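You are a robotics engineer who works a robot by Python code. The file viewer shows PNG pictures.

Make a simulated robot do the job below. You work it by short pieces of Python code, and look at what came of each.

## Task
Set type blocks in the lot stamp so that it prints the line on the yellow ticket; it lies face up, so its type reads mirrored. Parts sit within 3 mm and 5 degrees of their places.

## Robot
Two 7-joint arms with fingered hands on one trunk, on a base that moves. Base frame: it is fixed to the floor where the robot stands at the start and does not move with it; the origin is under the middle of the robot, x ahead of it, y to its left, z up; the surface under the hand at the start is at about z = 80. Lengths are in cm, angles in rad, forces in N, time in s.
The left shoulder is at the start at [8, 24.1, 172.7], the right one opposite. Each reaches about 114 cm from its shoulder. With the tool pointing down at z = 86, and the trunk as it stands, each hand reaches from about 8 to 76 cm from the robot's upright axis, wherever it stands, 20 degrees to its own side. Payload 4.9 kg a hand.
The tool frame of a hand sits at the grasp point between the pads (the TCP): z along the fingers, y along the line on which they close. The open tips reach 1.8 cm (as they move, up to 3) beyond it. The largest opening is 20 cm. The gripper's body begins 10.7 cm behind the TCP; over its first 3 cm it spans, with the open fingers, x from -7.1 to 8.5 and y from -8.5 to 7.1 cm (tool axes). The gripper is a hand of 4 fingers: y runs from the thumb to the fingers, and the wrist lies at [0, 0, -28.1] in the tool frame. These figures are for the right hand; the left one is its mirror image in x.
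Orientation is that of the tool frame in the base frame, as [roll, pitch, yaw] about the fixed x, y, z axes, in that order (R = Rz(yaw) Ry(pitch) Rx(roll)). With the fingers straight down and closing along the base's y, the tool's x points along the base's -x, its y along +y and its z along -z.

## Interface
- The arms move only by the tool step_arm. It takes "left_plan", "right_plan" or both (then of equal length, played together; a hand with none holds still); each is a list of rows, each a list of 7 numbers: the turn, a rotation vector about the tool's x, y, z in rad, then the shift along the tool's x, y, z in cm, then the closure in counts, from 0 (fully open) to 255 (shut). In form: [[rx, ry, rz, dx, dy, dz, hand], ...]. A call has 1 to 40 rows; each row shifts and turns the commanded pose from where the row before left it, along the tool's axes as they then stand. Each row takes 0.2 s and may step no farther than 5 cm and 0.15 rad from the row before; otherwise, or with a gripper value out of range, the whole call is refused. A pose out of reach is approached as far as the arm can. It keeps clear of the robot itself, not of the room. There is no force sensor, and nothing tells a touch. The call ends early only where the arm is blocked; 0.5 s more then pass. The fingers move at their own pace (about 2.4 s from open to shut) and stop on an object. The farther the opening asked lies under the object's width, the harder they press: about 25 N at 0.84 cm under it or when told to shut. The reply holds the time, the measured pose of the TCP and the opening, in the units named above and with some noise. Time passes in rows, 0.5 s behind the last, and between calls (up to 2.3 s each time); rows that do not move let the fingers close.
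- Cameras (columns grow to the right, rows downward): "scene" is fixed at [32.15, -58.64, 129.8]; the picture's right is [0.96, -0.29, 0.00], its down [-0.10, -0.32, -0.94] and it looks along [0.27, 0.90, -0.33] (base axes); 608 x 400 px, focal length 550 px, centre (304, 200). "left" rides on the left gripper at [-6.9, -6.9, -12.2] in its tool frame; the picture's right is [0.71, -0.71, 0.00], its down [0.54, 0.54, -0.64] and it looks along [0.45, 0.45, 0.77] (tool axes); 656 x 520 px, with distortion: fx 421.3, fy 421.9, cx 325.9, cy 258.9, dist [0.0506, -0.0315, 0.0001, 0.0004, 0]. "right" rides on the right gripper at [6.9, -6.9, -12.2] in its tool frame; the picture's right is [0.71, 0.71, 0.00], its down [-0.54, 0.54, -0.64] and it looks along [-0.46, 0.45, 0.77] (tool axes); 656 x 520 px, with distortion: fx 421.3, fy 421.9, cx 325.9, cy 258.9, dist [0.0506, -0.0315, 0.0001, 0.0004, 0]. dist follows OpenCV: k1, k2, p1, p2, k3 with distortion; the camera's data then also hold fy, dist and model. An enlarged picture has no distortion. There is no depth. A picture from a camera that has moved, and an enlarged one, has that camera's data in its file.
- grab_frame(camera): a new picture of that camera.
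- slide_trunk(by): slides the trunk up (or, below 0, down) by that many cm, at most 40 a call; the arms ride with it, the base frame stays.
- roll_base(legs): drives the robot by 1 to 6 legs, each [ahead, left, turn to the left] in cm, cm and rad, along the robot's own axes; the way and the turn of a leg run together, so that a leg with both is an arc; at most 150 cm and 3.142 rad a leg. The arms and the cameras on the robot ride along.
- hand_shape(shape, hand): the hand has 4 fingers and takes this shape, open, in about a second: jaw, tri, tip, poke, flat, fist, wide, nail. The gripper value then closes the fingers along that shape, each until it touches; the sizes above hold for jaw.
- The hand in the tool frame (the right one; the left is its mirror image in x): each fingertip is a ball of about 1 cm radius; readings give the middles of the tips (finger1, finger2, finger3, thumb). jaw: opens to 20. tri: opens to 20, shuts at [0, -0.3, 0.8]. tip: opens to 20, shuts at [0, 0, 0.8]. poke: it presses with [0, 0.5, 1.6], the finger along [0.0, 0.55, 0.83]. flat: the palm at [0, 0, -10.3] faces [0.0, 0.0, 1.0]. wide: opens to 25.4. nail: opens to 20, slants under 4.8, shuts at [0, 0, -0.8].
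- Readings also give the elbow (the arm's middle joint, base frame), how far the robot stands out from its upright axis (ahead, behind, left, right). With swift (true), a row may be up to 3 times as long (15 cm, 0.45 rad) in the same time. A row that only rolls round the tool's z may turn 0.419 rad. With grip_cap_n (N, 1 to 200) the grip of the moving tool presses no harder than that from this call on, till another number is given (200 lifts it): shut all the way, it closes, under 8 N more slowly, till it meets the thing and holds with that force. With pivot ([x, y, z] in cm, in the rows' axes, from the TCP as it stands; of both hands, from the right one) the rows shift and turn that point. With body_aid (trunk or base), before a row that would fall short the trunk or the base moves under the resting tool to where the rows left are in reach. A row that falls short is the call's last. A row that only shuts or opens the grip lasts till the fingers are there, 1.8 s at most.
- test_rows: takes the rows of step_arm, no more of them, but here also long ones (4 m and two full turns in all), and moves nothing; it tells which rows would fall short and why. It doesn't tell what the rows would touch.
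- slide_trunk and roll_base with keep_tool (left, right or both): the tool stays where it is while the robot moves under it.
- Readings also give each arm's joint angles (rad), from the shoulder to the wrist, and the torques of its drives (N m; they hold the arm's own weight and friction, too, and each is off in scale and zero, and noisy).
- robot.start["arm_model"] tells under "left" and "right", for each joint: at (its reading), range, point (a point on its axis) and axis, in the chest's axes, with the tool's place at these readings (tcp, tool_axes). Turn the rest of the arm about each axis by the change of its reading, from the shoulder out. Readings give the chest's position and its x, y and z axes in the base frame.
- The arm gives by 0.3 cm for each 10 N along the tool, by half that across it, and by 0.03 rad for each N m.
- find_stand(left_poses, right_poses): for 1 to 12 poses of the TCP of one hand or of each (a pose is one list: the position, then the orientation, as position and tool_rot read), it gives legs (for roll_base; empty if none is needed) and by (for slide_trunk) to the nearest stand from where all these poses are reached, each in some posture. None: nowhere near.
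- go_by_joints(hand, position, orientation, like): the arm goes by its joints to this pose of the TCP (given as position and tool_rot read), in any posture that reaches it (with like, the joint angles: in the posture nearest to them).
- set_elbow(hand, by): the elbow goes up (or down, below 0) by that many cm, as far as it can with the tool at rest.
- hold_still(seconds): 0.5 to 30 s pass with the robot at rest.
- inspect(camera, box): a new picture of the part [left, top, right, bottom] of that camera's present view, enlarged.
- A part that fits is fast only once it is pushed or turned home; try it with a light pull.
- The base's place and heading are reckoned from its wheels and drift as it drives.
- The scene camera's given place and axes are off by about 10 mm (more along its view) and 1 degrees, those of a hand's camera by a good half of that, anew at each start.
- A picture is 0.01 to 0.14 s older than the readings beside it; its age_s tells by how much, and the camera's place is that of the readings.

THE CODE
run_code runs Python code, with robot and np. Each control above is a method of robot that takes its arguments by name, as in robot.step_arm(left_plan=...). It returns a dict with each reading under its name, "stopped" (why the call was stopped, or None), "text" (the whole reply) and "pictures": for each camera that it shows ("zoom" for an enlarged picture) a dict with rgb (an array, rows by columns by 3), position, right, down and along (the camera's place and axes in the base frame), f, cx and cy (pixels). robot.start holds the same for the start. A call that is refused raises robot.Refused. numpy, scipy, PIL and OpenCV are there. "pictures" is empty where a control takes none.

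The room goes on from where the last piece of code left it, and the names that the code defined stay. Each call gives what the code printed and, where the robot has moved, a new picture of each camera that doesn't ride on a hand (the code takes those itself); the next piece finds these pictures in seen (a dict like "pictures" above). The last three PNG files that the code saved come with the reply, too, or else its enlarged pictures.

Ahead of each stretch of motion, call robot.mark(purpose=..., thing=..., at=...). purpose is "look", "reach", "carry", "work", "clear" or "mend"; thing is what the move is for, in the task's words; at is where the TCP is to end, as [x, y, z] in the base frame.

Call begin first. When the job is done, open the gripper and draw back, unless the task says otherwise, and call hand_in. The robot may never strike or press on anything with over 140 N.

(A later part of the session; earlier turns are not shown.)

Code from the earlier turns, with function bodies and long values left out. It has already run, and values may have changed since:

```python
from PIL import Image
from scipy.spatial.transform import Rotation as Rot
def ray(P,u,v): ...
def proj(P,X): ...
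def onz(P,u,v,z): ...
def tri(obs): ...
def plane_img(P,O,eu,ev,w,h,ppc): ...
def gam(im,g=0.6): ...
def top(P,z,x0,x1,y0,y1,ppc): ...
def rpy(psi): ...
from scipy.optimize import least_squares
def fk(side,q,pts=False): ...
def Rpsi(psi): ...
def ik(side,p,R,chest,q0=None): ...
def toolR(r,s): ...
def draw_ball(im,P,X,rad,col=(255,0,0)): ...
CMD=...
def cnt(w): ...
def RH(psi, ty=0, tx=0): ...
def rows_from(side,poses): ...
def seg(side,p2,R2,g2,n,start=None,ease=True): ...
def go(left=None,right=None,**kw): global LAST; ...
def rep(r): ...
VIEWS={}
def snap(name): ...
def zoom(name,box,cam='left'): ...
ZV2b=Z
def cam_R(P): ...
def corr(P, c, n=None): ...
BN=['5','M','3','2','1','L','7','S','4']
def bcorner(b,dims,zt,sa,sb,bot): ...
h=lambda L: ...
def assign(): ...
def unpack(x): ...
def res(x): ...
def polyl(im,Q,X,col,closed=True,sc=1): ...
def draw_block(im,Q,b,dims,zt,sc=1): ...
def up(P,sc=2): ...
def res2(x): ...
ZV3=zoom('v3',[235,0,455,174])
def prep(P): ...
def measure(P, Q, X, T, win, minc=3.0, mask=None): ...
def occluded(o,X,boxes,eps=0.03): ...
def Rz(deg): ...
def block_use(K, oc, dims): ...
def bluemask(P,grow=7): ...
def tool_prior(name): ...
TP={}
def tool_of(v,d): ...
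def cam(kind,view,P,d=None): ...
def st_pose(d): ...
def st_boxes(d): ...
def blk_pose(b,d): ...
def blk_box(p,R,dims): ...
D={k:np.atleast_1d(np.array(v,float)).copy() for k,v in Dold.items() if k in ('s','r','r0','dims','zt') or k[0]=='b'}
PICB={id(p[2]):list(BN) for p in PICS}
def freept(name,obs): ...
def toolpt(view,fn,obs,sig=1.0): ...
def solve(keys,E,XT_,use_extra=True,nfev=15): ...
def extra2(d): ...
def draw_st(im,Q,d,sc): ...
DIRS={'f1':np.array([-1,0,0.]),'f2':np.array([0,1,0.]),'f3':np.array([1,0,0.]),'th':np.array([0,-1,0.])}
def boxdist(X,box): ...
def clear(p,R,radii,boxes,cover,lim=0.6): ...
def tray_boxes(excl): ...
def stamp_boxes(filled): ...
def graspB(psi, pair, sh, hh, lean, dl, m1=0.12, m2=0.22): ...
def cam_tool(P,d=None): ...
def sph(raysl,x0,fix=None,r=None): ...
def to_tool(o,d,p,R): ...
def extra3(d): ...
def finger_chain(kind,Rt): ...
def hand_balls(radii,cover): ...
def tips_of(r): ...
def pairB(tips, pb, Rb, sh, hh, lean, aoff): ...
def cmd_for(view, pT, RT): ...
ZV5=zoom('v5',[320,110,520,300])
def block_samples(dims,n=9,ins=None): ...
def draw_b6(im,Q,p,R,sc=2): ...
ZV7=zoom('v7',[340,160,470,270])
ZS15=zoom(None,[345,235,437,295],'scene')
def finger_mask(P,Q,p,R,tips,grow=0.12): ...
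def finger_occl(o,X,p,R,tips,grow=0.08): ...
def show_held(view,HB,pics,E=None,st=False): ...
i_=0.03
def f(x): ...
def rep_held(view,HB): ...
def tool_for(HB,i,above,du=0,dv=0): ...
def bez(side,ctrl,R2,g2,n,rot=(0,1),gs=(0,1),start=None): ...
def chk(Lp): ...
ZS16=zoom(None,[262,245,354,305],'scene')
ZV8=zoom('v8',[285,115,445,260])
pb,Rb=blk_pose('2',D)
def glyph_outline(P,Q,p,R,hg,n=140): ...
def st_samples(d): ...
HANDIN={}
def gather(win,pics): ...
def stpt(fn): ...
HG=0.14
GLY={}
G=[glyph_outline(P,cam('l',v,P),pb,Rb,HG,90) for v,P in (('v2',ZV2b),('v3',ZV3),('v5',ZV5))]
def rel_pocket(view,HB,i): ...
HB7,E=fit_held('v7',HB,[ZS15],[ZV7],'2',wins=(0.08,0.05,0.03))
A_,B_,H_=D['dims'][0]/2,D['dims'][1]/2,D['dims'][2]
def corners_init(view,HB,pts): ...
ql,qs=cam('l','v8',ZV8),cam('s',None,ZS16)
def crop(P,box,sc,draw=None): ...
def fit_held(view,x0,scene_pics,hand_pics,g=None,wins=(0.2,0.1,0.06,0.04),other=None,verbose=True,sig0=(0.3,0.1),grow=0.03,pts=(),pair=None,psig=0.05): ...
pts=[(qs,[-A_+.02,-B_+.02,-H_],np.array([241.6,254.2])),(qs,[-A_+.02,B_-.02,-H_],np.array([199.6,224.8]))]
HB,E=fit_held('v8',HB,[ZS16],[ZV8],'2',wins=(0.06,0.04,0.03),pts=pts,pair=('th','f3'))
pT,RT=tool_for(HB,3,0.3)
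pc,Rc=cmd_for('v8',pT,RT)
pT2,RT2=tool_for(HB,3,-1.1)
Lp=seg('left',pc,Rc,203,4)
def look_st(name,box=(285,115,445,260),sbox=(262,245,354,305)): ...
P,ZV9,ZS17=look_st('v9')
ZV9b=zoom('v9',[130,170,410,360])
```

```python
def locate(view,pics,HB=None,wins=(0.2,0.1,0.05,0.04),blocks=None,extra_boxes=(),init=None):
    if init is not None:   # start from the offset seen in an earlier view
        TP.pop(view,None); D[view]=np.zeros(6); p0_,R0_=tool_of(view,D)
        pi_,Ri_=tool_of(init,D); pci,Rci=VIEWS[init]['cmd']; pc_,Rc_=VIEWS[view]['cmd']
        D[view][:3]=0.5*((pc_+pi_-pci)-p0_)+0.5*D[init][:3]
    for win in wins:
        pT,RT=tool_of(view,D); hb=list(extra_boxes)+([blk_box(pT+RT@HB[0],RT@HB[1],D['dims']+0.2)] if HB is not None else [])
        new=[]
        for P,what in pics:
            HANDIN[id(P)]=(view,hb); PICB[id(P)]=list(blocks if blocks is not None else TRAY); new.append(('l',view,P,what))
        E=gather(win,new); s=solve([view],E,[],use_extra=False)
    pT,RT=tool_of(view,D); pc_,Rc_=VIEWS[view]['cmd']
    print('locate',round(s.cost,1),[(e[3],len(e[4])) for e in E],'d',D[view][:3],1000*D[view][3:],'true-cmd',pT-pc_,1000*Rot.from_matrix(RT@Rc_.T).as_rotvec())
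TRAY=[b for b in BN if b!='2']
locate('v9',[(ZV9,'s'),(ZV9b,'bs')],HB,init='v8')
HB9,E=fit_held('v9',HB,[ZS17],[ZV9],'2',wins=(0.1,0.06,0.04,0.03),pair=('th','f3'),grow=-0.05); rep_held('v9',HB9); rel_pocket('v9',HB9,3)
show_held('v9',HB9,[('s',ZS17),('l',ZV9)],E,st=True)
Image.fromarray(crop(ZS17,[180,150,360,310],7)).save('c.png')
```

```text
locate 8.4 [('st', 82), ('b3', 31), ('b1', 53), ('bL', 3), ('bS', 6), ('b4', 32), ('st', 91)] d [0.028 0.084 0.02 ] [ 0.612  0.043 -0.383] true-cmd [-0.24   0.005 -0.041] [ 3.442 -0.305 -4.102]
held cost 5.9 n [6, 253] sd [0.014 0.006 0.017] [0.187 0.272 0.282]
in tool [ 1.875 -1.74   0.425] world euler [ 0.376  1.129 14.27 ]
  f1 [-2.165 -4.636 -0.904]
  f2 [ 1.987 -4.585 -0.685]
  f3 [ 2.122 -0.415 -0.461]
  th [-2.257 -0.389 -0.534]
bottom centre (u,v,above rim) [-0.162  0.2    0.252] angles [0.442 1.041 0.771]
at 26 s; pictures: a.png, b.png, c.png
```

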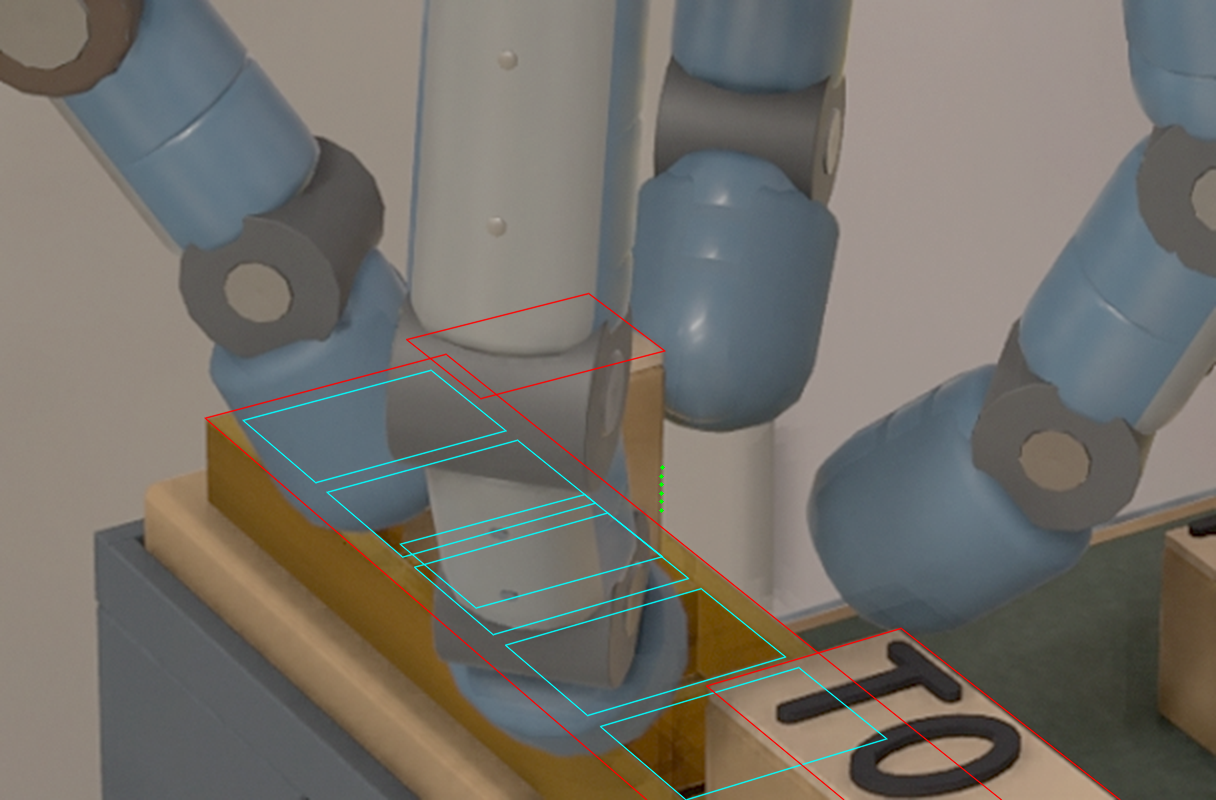

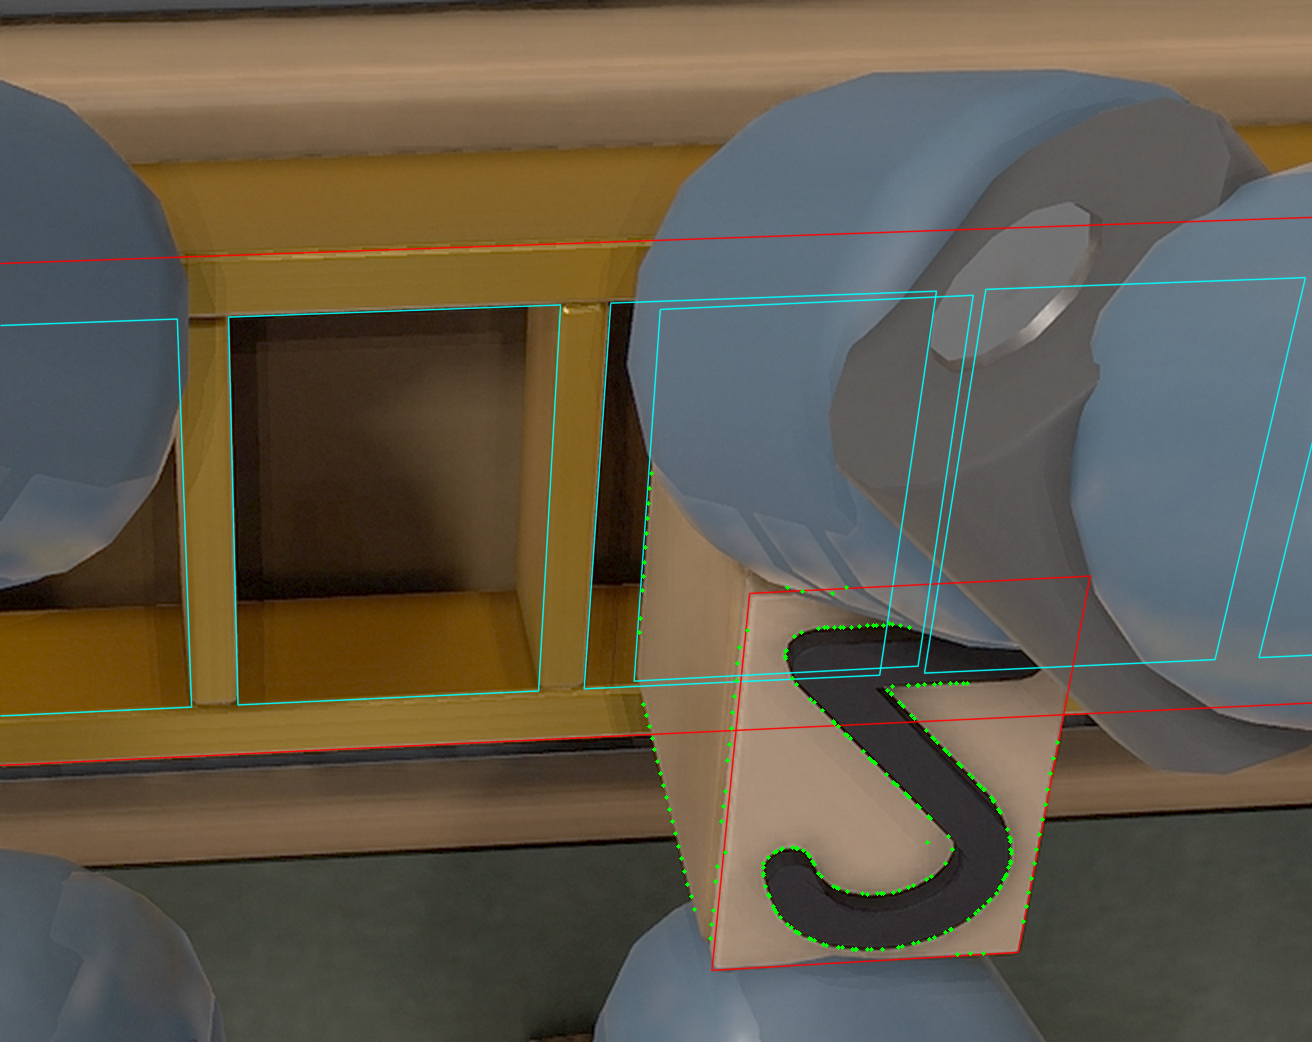

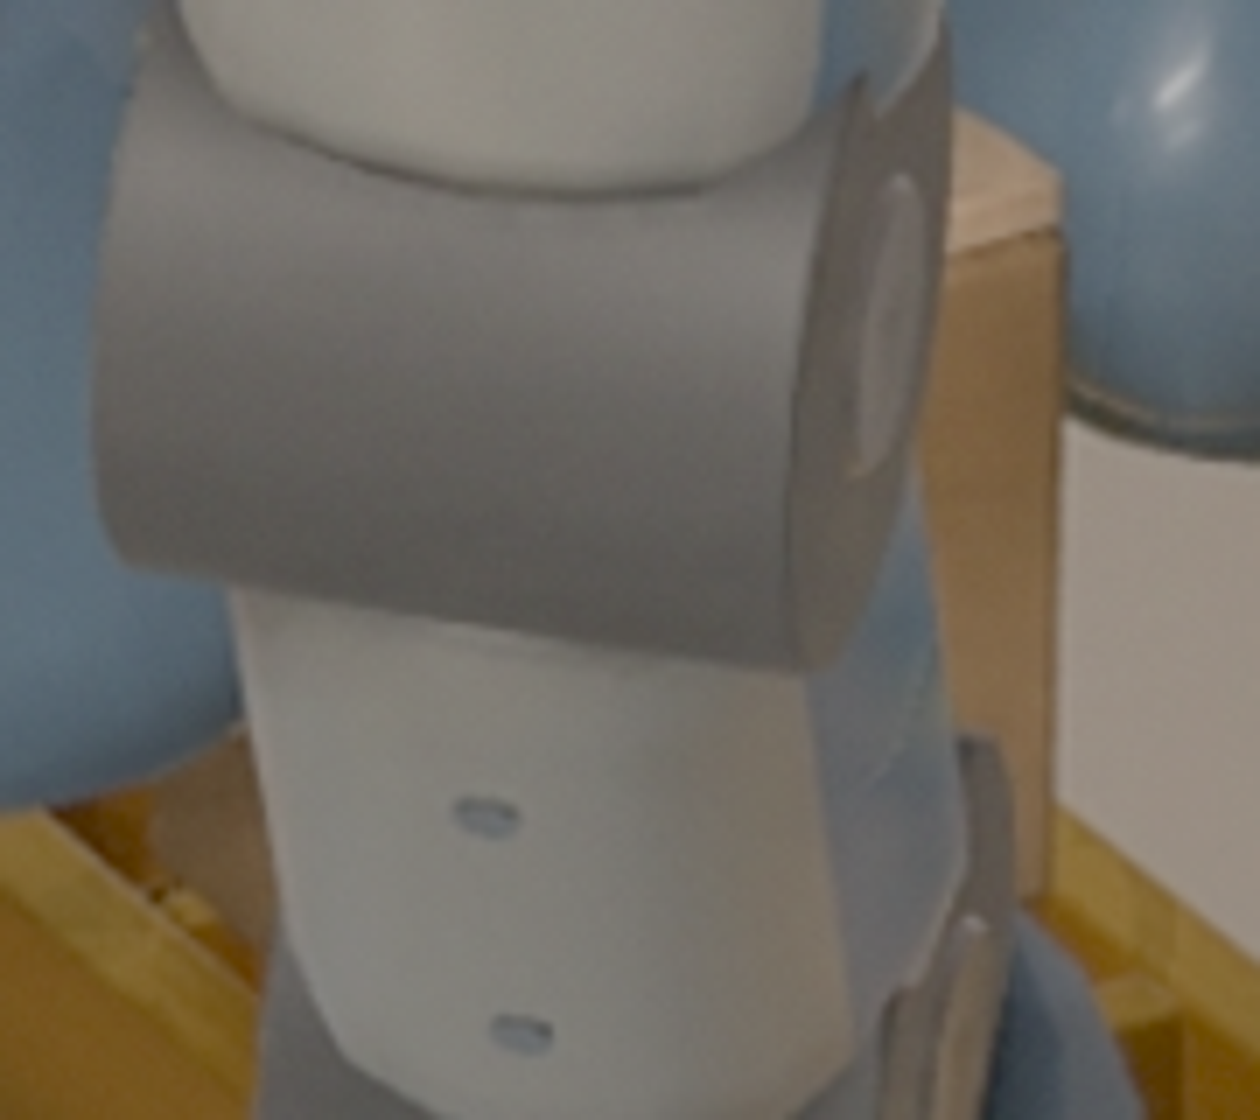

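```python
HB=HB9
def nudge(du,dv,dz,yaw=0,roll=0,pitch=0,n=2,g=None,HBp=None,**kw):
    ps,Rs=st_pose(D); p,R,g0=CMD['left']; hb=HB if HBp is None else HBp
    c=p+R@(hb[0]-hb[1][:,2]*D['dims'][2])
    dR=Rs@Rot.from_euler('xyz',[roll,pitch,yaw],degrees=True).as_matrix()@Rs.T
    return go(left=seg('left',c+dR@(p-c)+Rs@np.array([du,dv,dz]),dR@R,g0 if g is None else g,n),**kw)
r=nudge(0.18,-0.2,-0.1,yaw=-0.7)
def meas(name,prev,i,g,box=(285,115,445,260),box2=(130,170,410,360),pair=('th','f3'),sbox=(262,245,354,305),other=None,wins=(0.1,0.06,0.04,0.03),grow=-0.05):
    global HB
    P,Z,ZS=look_st(name,box,sbox); Zb=zoom(name,box2); VIEWS[name]['ZS']=ZS
    locate(name,[(Z,'s'),(Zb,'bs')],HB,init=prev,extra_boxes=other or ())
    HB,E=fit_held(name,HB,[ZS],[Z],g,wins=wins,pair=pair,grow=grow,other=other); rep_held(name,HB); b=rel_pocket(name,HB,i)
    show_held(name,HB,[('s',ZS),('l',Z)],E,st=True); return b
b=meas('v10','v9',3,'2')
```

```text
t 26.3 stopped None pos [54.63, 12.7, 92.19] err [-0.234 -0.281  0.054] roterr(mrad) [5.947 0.244 0.738] w 4.03
 tips [[-3.0, 0.02, 0.8], [-0.02, 2.92, 0.79], [3.03, 0.07, 0.95], [-0.04, -3.05, 0.81]]  q [-0.202, 0.063, -0.101, 1.728, -0.096, -1.81, -0.264]  tau [-0.12, 15.74, -1.07, 13.35, -0.17, -0.11, 0.05] chest [0.58, -0.13, 159.76]
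cam in tool [ -6.815  -6.844 -12.207] [0.4534, 0.4565, 0.7656]
locate 13.9 [('st', 73), ('b3', 28), ('b1', 56), ('bL', 6), ('b7', 1), ('b4', 42), ('st', 65)] d [0.003 0.213 0.   ] [-0.08   0.193  0.085] true-cmd [-0.188 -0.065  0.054] [ 5.096 -0.324  0.127]
held cost 6.7 n [8, 242] sd [0.013 0.006 0.017] [0.18  0.264 0.294]
in tool [ 1.855 -1.751  0.393] world euler [ 0.529  1.313 13.779]
  f1 [-2.135 -4.63  -0.936]
  f2 [ 2.017 -4.575 -0.702]
  f3 [ 2.147 -0.406 -0.483]
  th [-2.231 -0.382 -0.571]
bottom centre (u,v,above rim) [ 0.01  -0.082  0.282] angles [0.596 1.226 0.28 ]
at 26 s; pictures: scene, a.png, b.png
```

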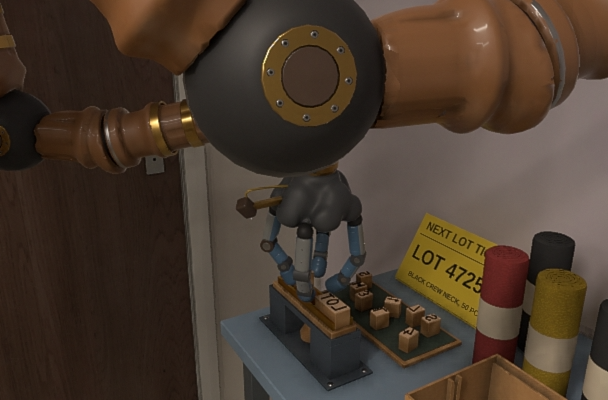

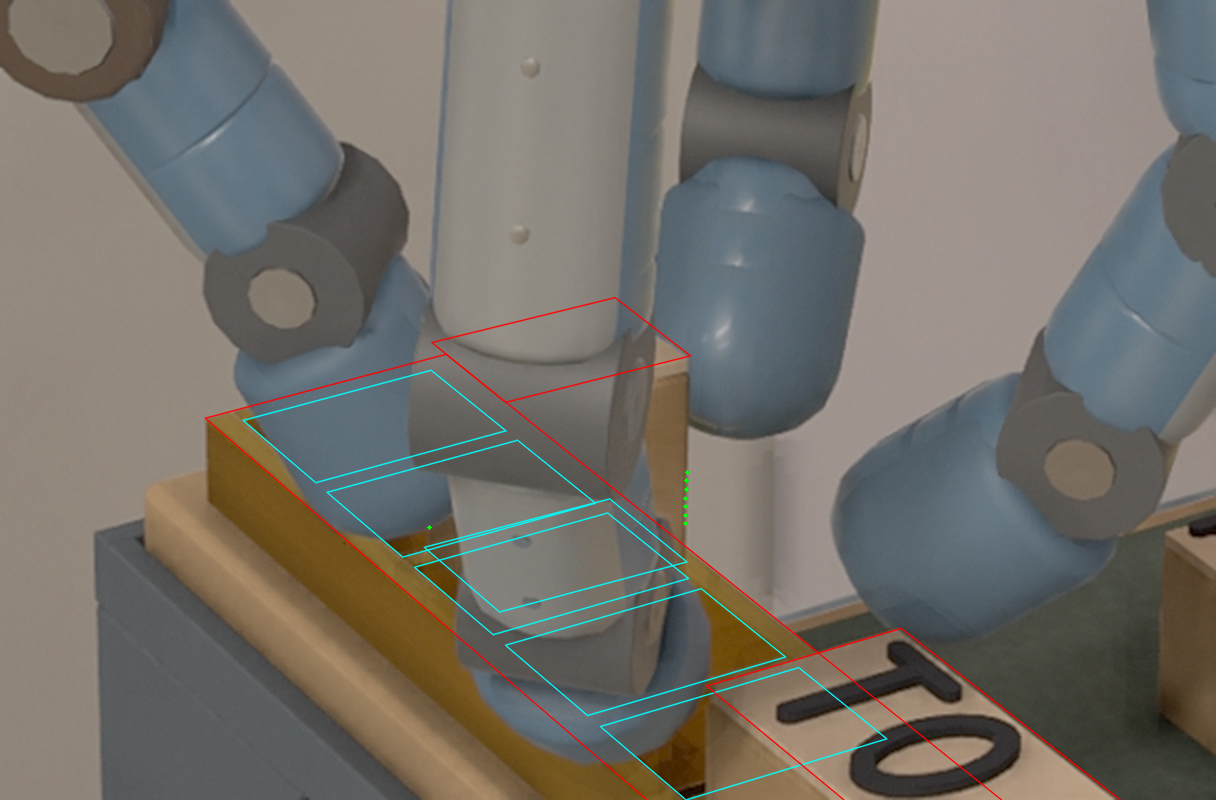

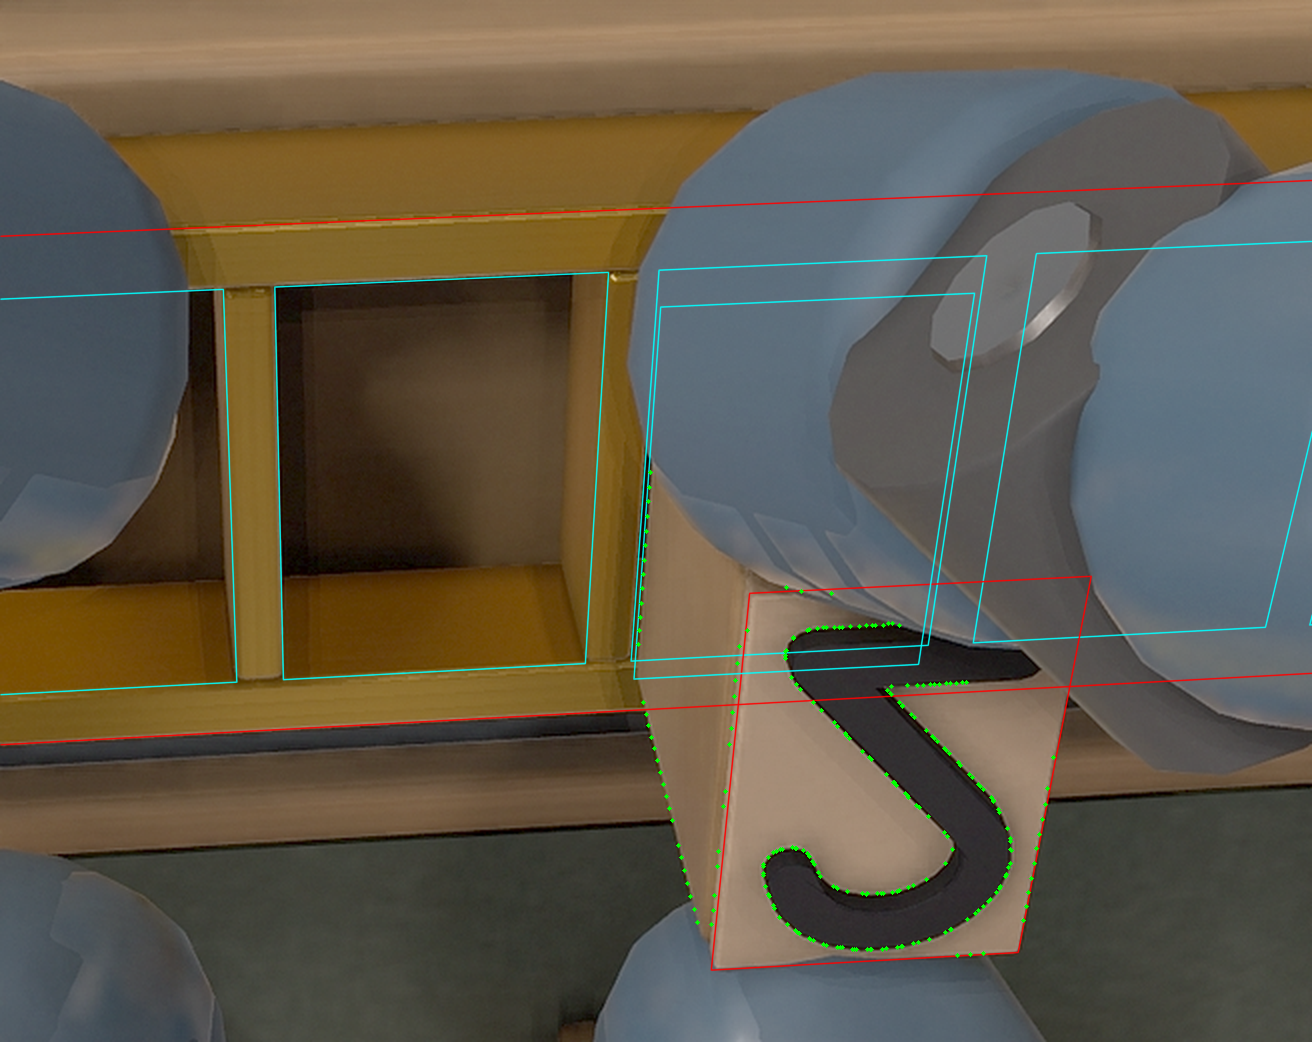

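```python
ps,Rs=st_pose(D); p,R,g0=CMD['left']
Lp=[(p+Rs@np.array([0,0.06,-0.12]),R,g0),(p+Rs@np.array([0,0.06,-0.3]),R,g0),(p+Rs@np.array([0,0.06,-0.5]),R,g0)]
r=go(left=Lp)
b=meas('v11','v10',3,'2')
```

```text
t 27.2 stopped None pos [54.52, 12.85, 91.7] err [-0.329 -0.188  0.064] roterr(mrad) [4.237 1.285 1.735] w 4.08
 tips [[-3.0, 0.02, 0.8], [-0.02, 2.92, 0.79], [2.98, 0.1, 0.85], [-0.04, -3.05, 0.81]]  q [-0.201, 0.061, -0.099, 1.717, -0.096, -1.799, -0.264]  tau [-0.98, 16.64, -1.09, 13.56, -0.3, 0.26, 0.17] chest [0.55, -0.13, 159.76]
cam in tool [ -6.777  -6.839 -12.218] [0.4551, 0.4536, 0.7663]
locate 10.1 [('st', 67), ('b3', 29), ('b1', 55), ('bL', 7), ('b7', 3), ('bS', 1), ('b4', 35), ('st', 74)] d [0.059 0.147 0.029] [ 0.033 -0.147 -0.454] true-cmd [-0.228  0.001  0.097] [5.331 1.404 0.849]
held cost 5.9 n [6, 258] sd [0.013 0.007 0.017] [0.164 0.234 0.251]
in tool [ 1.879 -1.772  0.19 ] world euler [-0.008  0.128 13.658]
  f1 [-2.139 -4.638 -1.14 ]
  f2 [ 2.016 -4.574 -0.998]
  f3 [ 2.124 -0.473 -0.646]
  th [-2.239 -0.394 -0.73 ]
bottom centre (u,v,above rim) [0.037 0.037 0.031] angles [0.06  0.041 0.158]
at 27 s; pictures: scene, a.png, b.png
```

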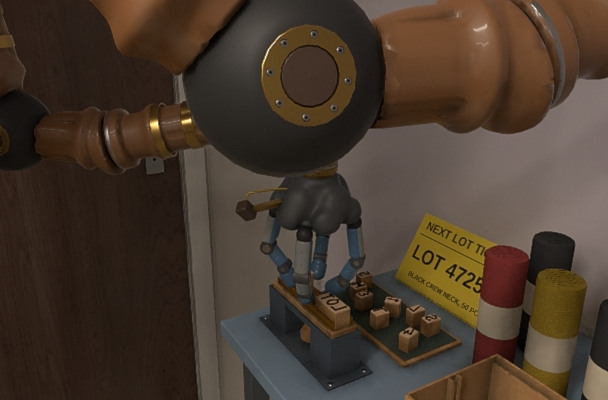

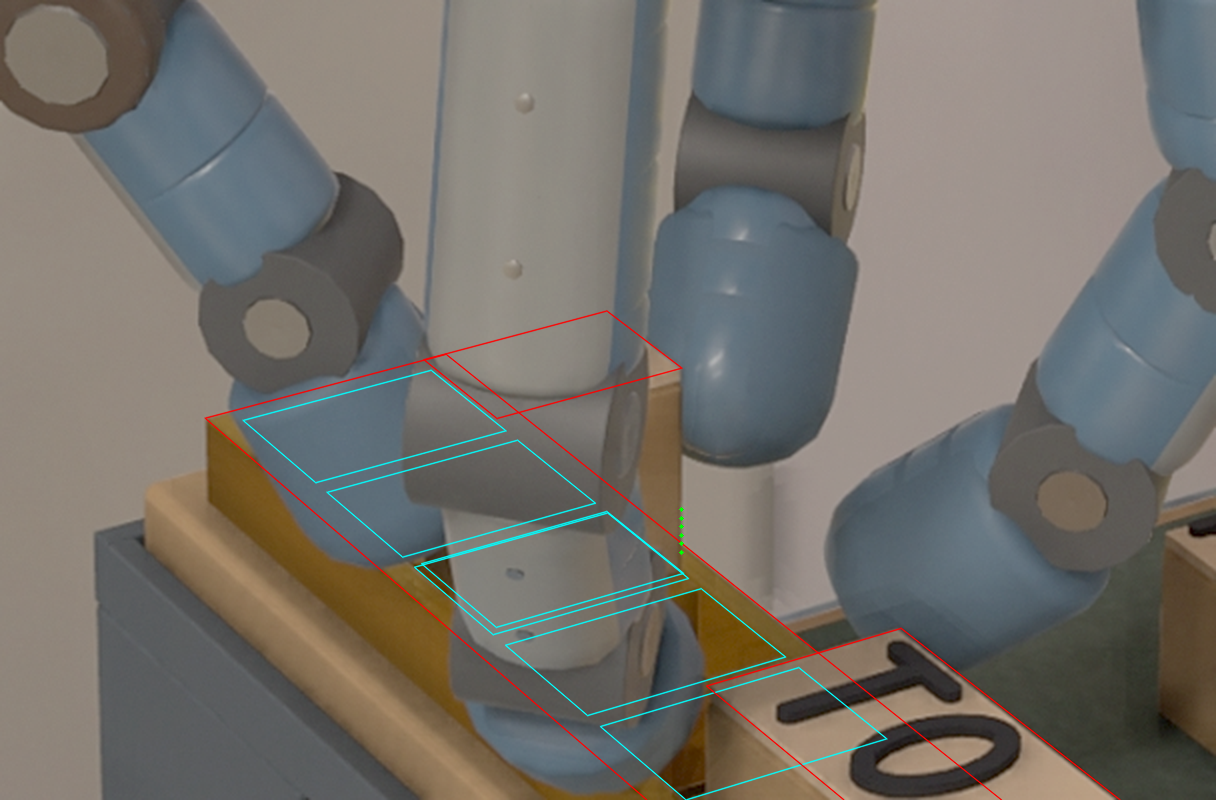

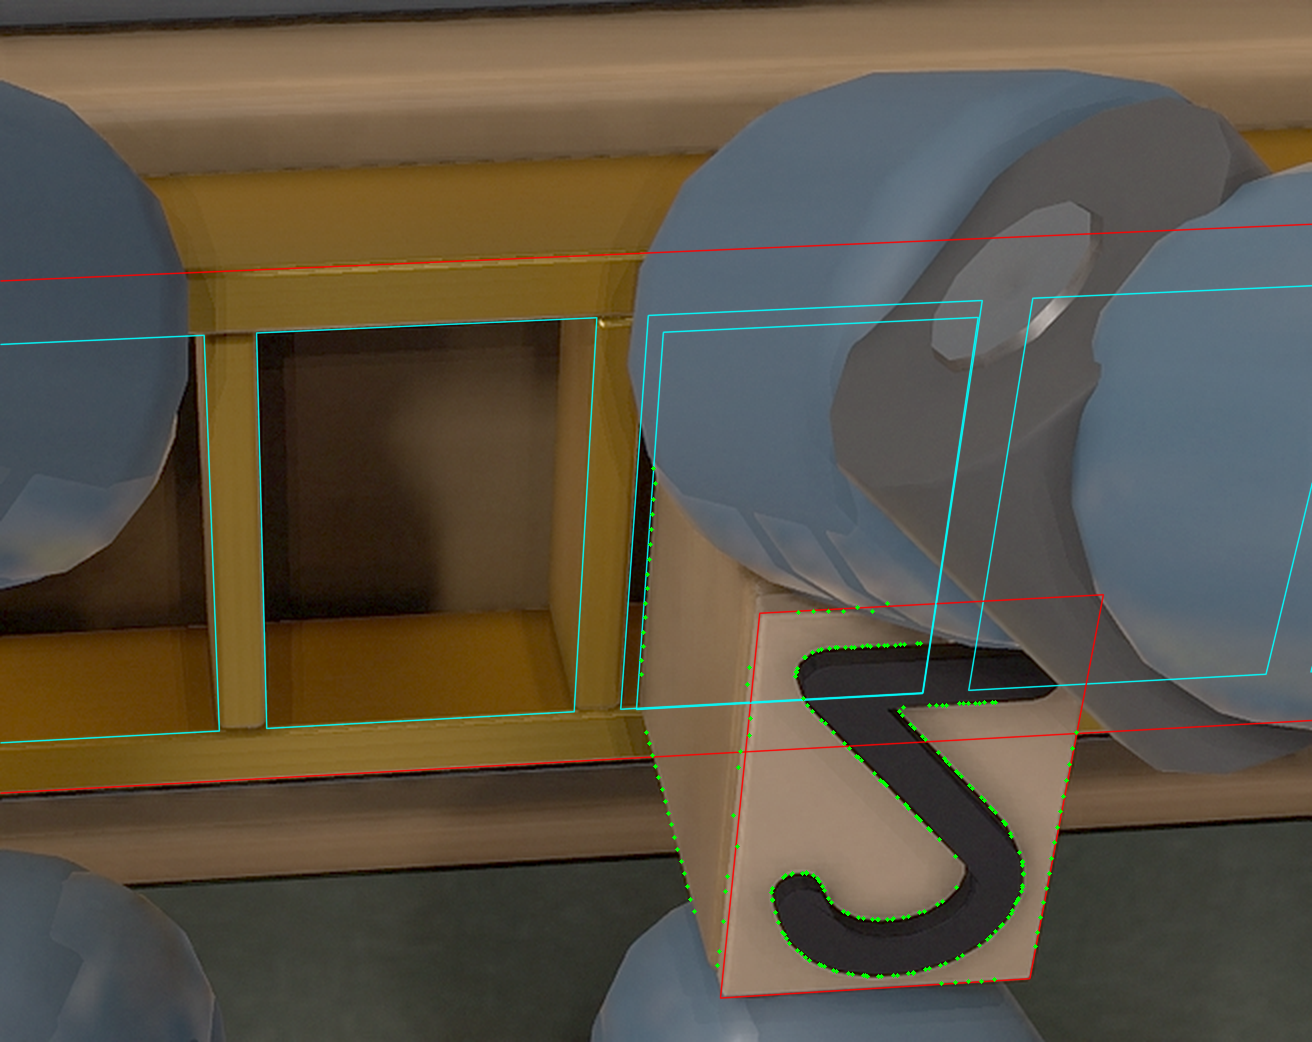

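```python
def path_rel(steps,HBp=None,g=None):
    # steps: (du,dv,dz,roll,pitch,yaw) of the block's bottom centre, from the commanded pose now
    ps,Rs=st_pose(D); p,R,g0=CMD['left']; hb=HB if HBp is None else HBp
    c=p+R@(hb[0]-hb[1][:,2]*D['dims'][2]); out=[]
    for s_ in steps:
        dR=Rs@Rot.from_euler('xyz',s_[3:6],degrees=True).as_matrix()@Rs.T
        out.append((c+dR@(p-c)+Rs@np.array(s_[:3]),dR@R,g0 if len(s_)<7 else s_[6]))
    return out
Lp=path_rel([(-0.01,-0.01,-0.01,1.25,-0.75,0),(-0.05,-0.05,-0.05,2.5,-1.5,0),(-0.11,-0.13,-0.10,2.5,-1.5,0),(-0.11,-0.13,-0.25,2.2,-1.3,0),(-0.08,-0.10,-0.42,1.5,-1.0,0)])
r=go(left=Lp)
b=meas('v12','v11',3,'2')
```

```text
t 28.6 stopped None pos [54.55, 12.76, 91.35] err [-0.216 -0.084  0.203] roterr(mrad) [-2.059 -5.477  1.176] w 4.11
 tips [[-2.9, -0.04, 0.81], [-0.02, 2.92, 0.79], [2.98, 0.1, 0.85], [-0.04, -3.05, 0.81]]  q [-0.209, 0.054, -0.11, 1.712, -0.124, -1.78, -0.246]  tau [0.1, 16.09, -0.32, 12.78, -0.41, 0.09, 0.14] chest [0.53, -0.12, 159.76]
cam in tool [ -6.898  -6.785 -12.045] [0.4555, 0.4532, 0.7662]
locate 8.5 [('st', 70), ('b3', 25), ('b1', 53), ('bL', 8), ('b7', 3), ('bS', 3), ('b4', 27), ('st', 79)] d [-0.002  0.088  0.027] [ 0.364 -0.875  0.426] true-cmd [-0.182 -0.004  0.142] [-0.653 -6.15   1.664]
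held cost 11.4 n [3, 252] sd [0.017 0.009 0.023] [0.214 0.312 0.272]
in tool [ 1.903 -1.75   0.186] world euler [ 3.024 -1.539 13.041]
  f1 [-2.098 -4.586 -0.974]
  f2 [ 2.031 -4.584 -0.859]
  f3 [ 2.093 -0.472 -0.648]
  th [-2.27  -0.446 -0.707]
bottom centre (u,v,above rim) [ 0.062 -0.004 -0.354] angles [ 3.092 -1.626 -0.461]
at 29 s; pictures: scene, a.png, b.png
```

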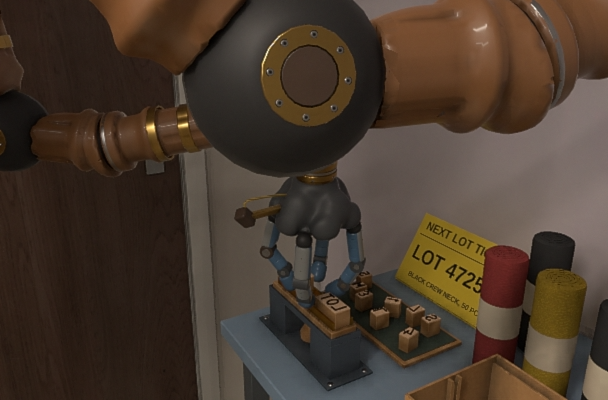

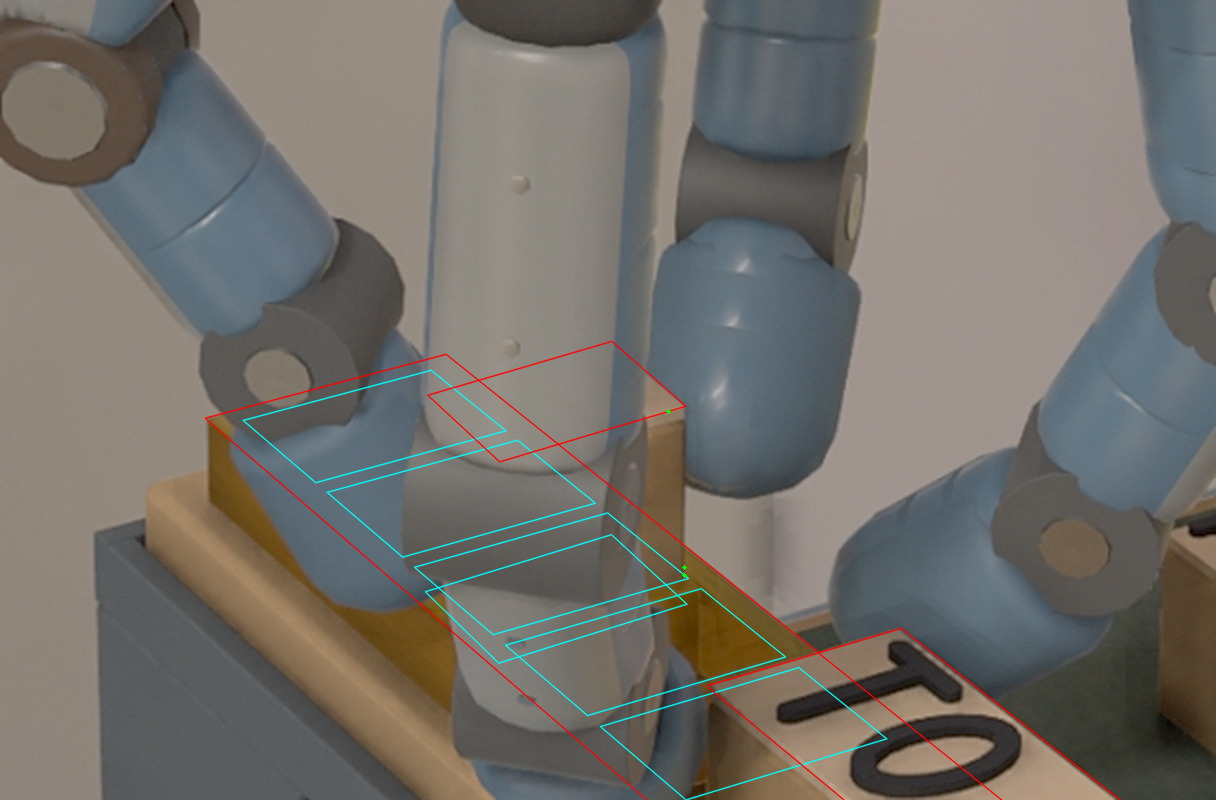

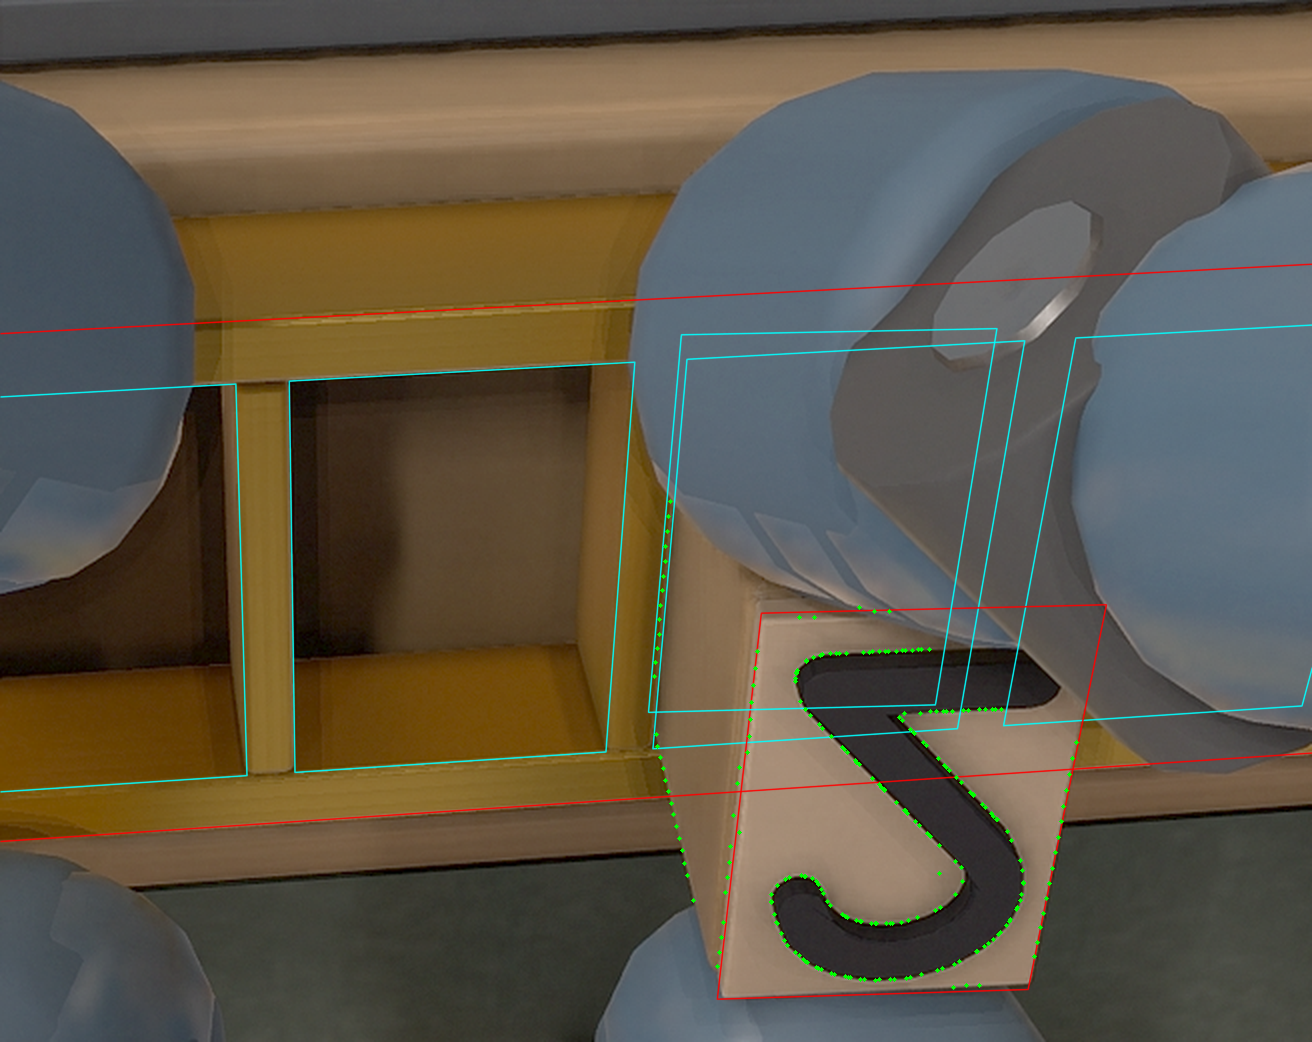

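```python
Lp=path_rel([(-0.01,0.0,-0.1,-1.2,0.5,0.1),(-0.02,0.0,-0.25,-2.6,1.1,0.3),(-0.03,0.0,-0.42,-3.2,1.4,0.4),(-0.03,0.0,-0.52,-3.2,1.4,0.4)])
r=go(left=Lp)
b=meas('v13','v12',3,'2')
```

```text
t 29.6 stopped None pos [54.75, 12.82, 91.12] err [-0.034 -0.181  0.342] roterr(mrad) [-3.872  1.421  1.142] w 4.12
 tips [[-2.9, -0.03, 0.75], [-0.02, 2.92, 0.79], [2.98, 0.1, 0.85], [-0.04, -3.05, 0.81]]  q [-0.188, 0.054, -0.087, 1.709, -0.058, -1.773, -0.271]  tau [-0.58, 13.59, -0.06, 11.04, -0.76, 0.47, 0.1] chest [0.54, -0.16, 159.85]
cam in tool [ -6.821  -6.968 -12.18 ] [0.4548, 0.4542, 0.7661]
locate 15.9 [('st', 74), ('b3', 24), ('b1', 50), ('bL', 12), ('b7', 12), ('b4', 38), ('st', 82)] d [-0.072  0.077 -0.072] [-1.072 -1.122 -0.327] true-cmd [-0.128 -0.051  0.255] [-4.546  0.228  0.658]
held cost 8.0 n [4, 246] sd [0.014 0.007 0.018] [0.202 0.255 0.288]
in tool [ 1.865 -1.762  0.127] world euler [ 0.116  1.436 14.317]
  f1 [-2.105 -4.55  -0.981]
  f2 [ 2.015 -4.598 -0.839]
  f3 [ 2.136 -0.487 -0.657]
  th [-2.224 -0.395 -0.807]
bottom centre (u,v,above rim) [-0.034 -0.073 -0.71 ] angles [0.183 1.348 0.818]
at 30 s; pictures: scene, a.png, b.png
```

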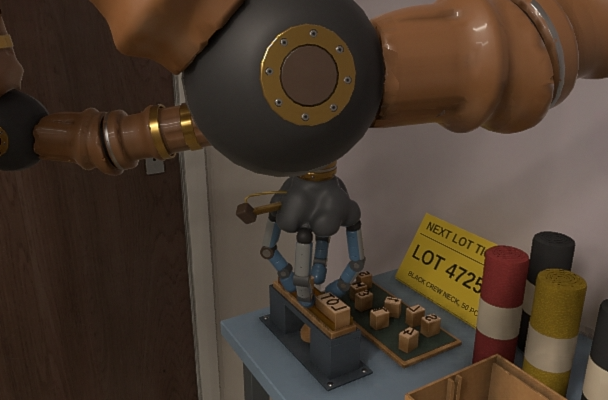

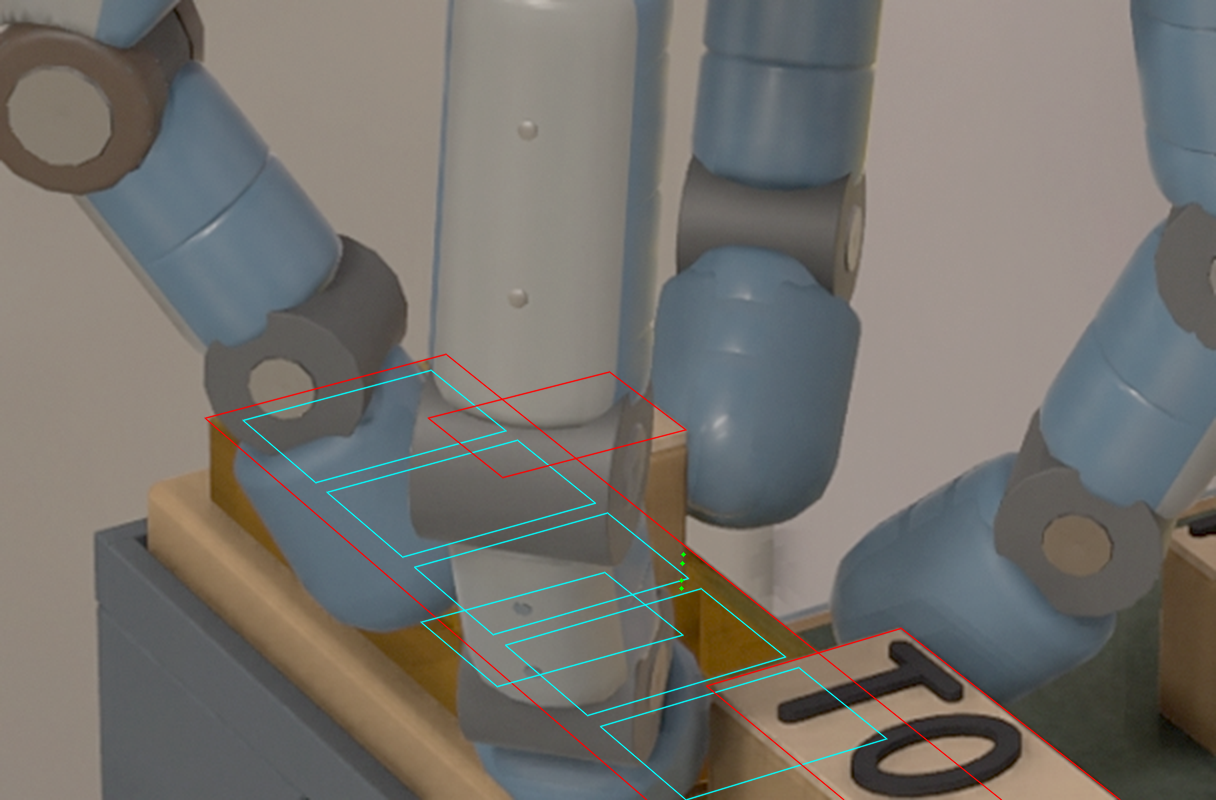

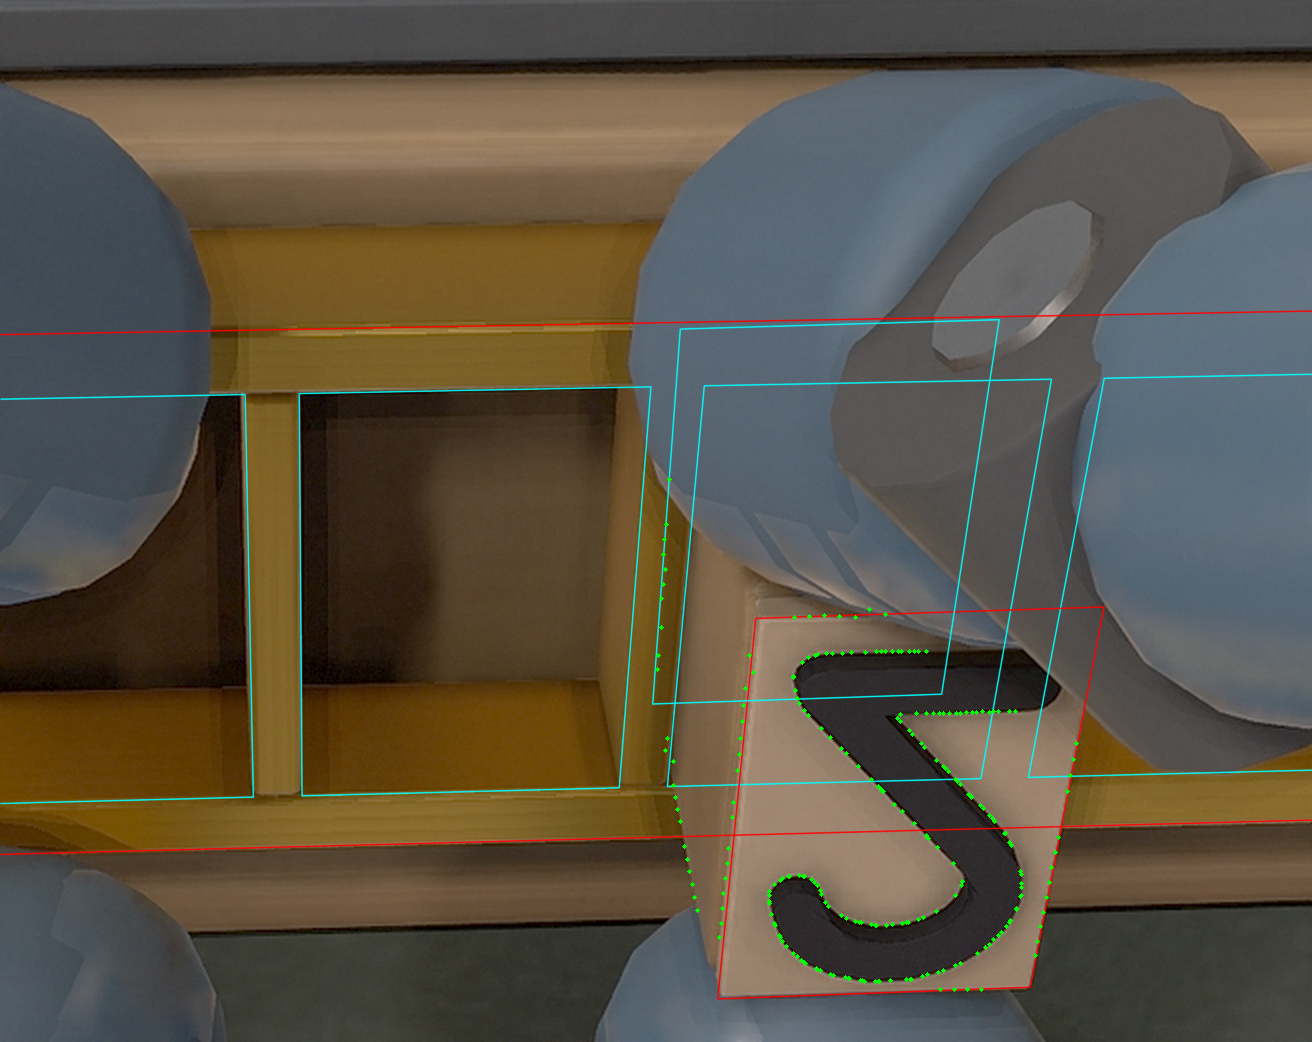

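```python
p,R,g0=CMD['left']
robot.mark(purpose='clear',thing='type block 2',at=[float(x) for x in p+np.array([0,0,4.5])])
Lp=[(p+np.array([0,0,0.12]),R,186),(p+np.array([0,0,0.15]),R,186),(p+np.array([0,0,0.2]),R,186)]
Lp+=seg('left',p+np.array([0,0,4.5]),R,186,5,start=Lp[-1])
r=go(left=Lp)
P,ZV14,ZS18=look_st('v14',(285,20,445,170)); ZV14b=zoom('v14',[130,170,410,360])
Image.fromarray(up(ZV14)).save('a.png'); Image.fromarray(up(ZS18)).save('b.png'); Image.fromarray(gam(P['rgb'])).save('c.png')
```

```text
t 31.6 stopped None pos [54.7, 12.75, 95.28] err [-0.084 -0.251  0.002] roterr(mrad) [-0.087 -1.992 -1.92 ] w 5.41
 tips [[-3.73, 0.01, 0.82], [-0.06, 3.63, 0.82], [3.69, 0.02, 0.84], [0.01, -3.75, 0.79]]  q [-0.19, 0.066, -0.091, 1.803, -0.063, -1.878, -0.274]  tau [-0.98, 16.26, -0.93, 13.06, -0.22, -0.18, 0.22] chest [0.63, -0.11, 159.78]
cam in tool [ -6.778  -6.993 -12.231] [0.4549, 0.4531, 0.7667]
at 32 s; pictures: scene, a.png, b.png, c.png
```

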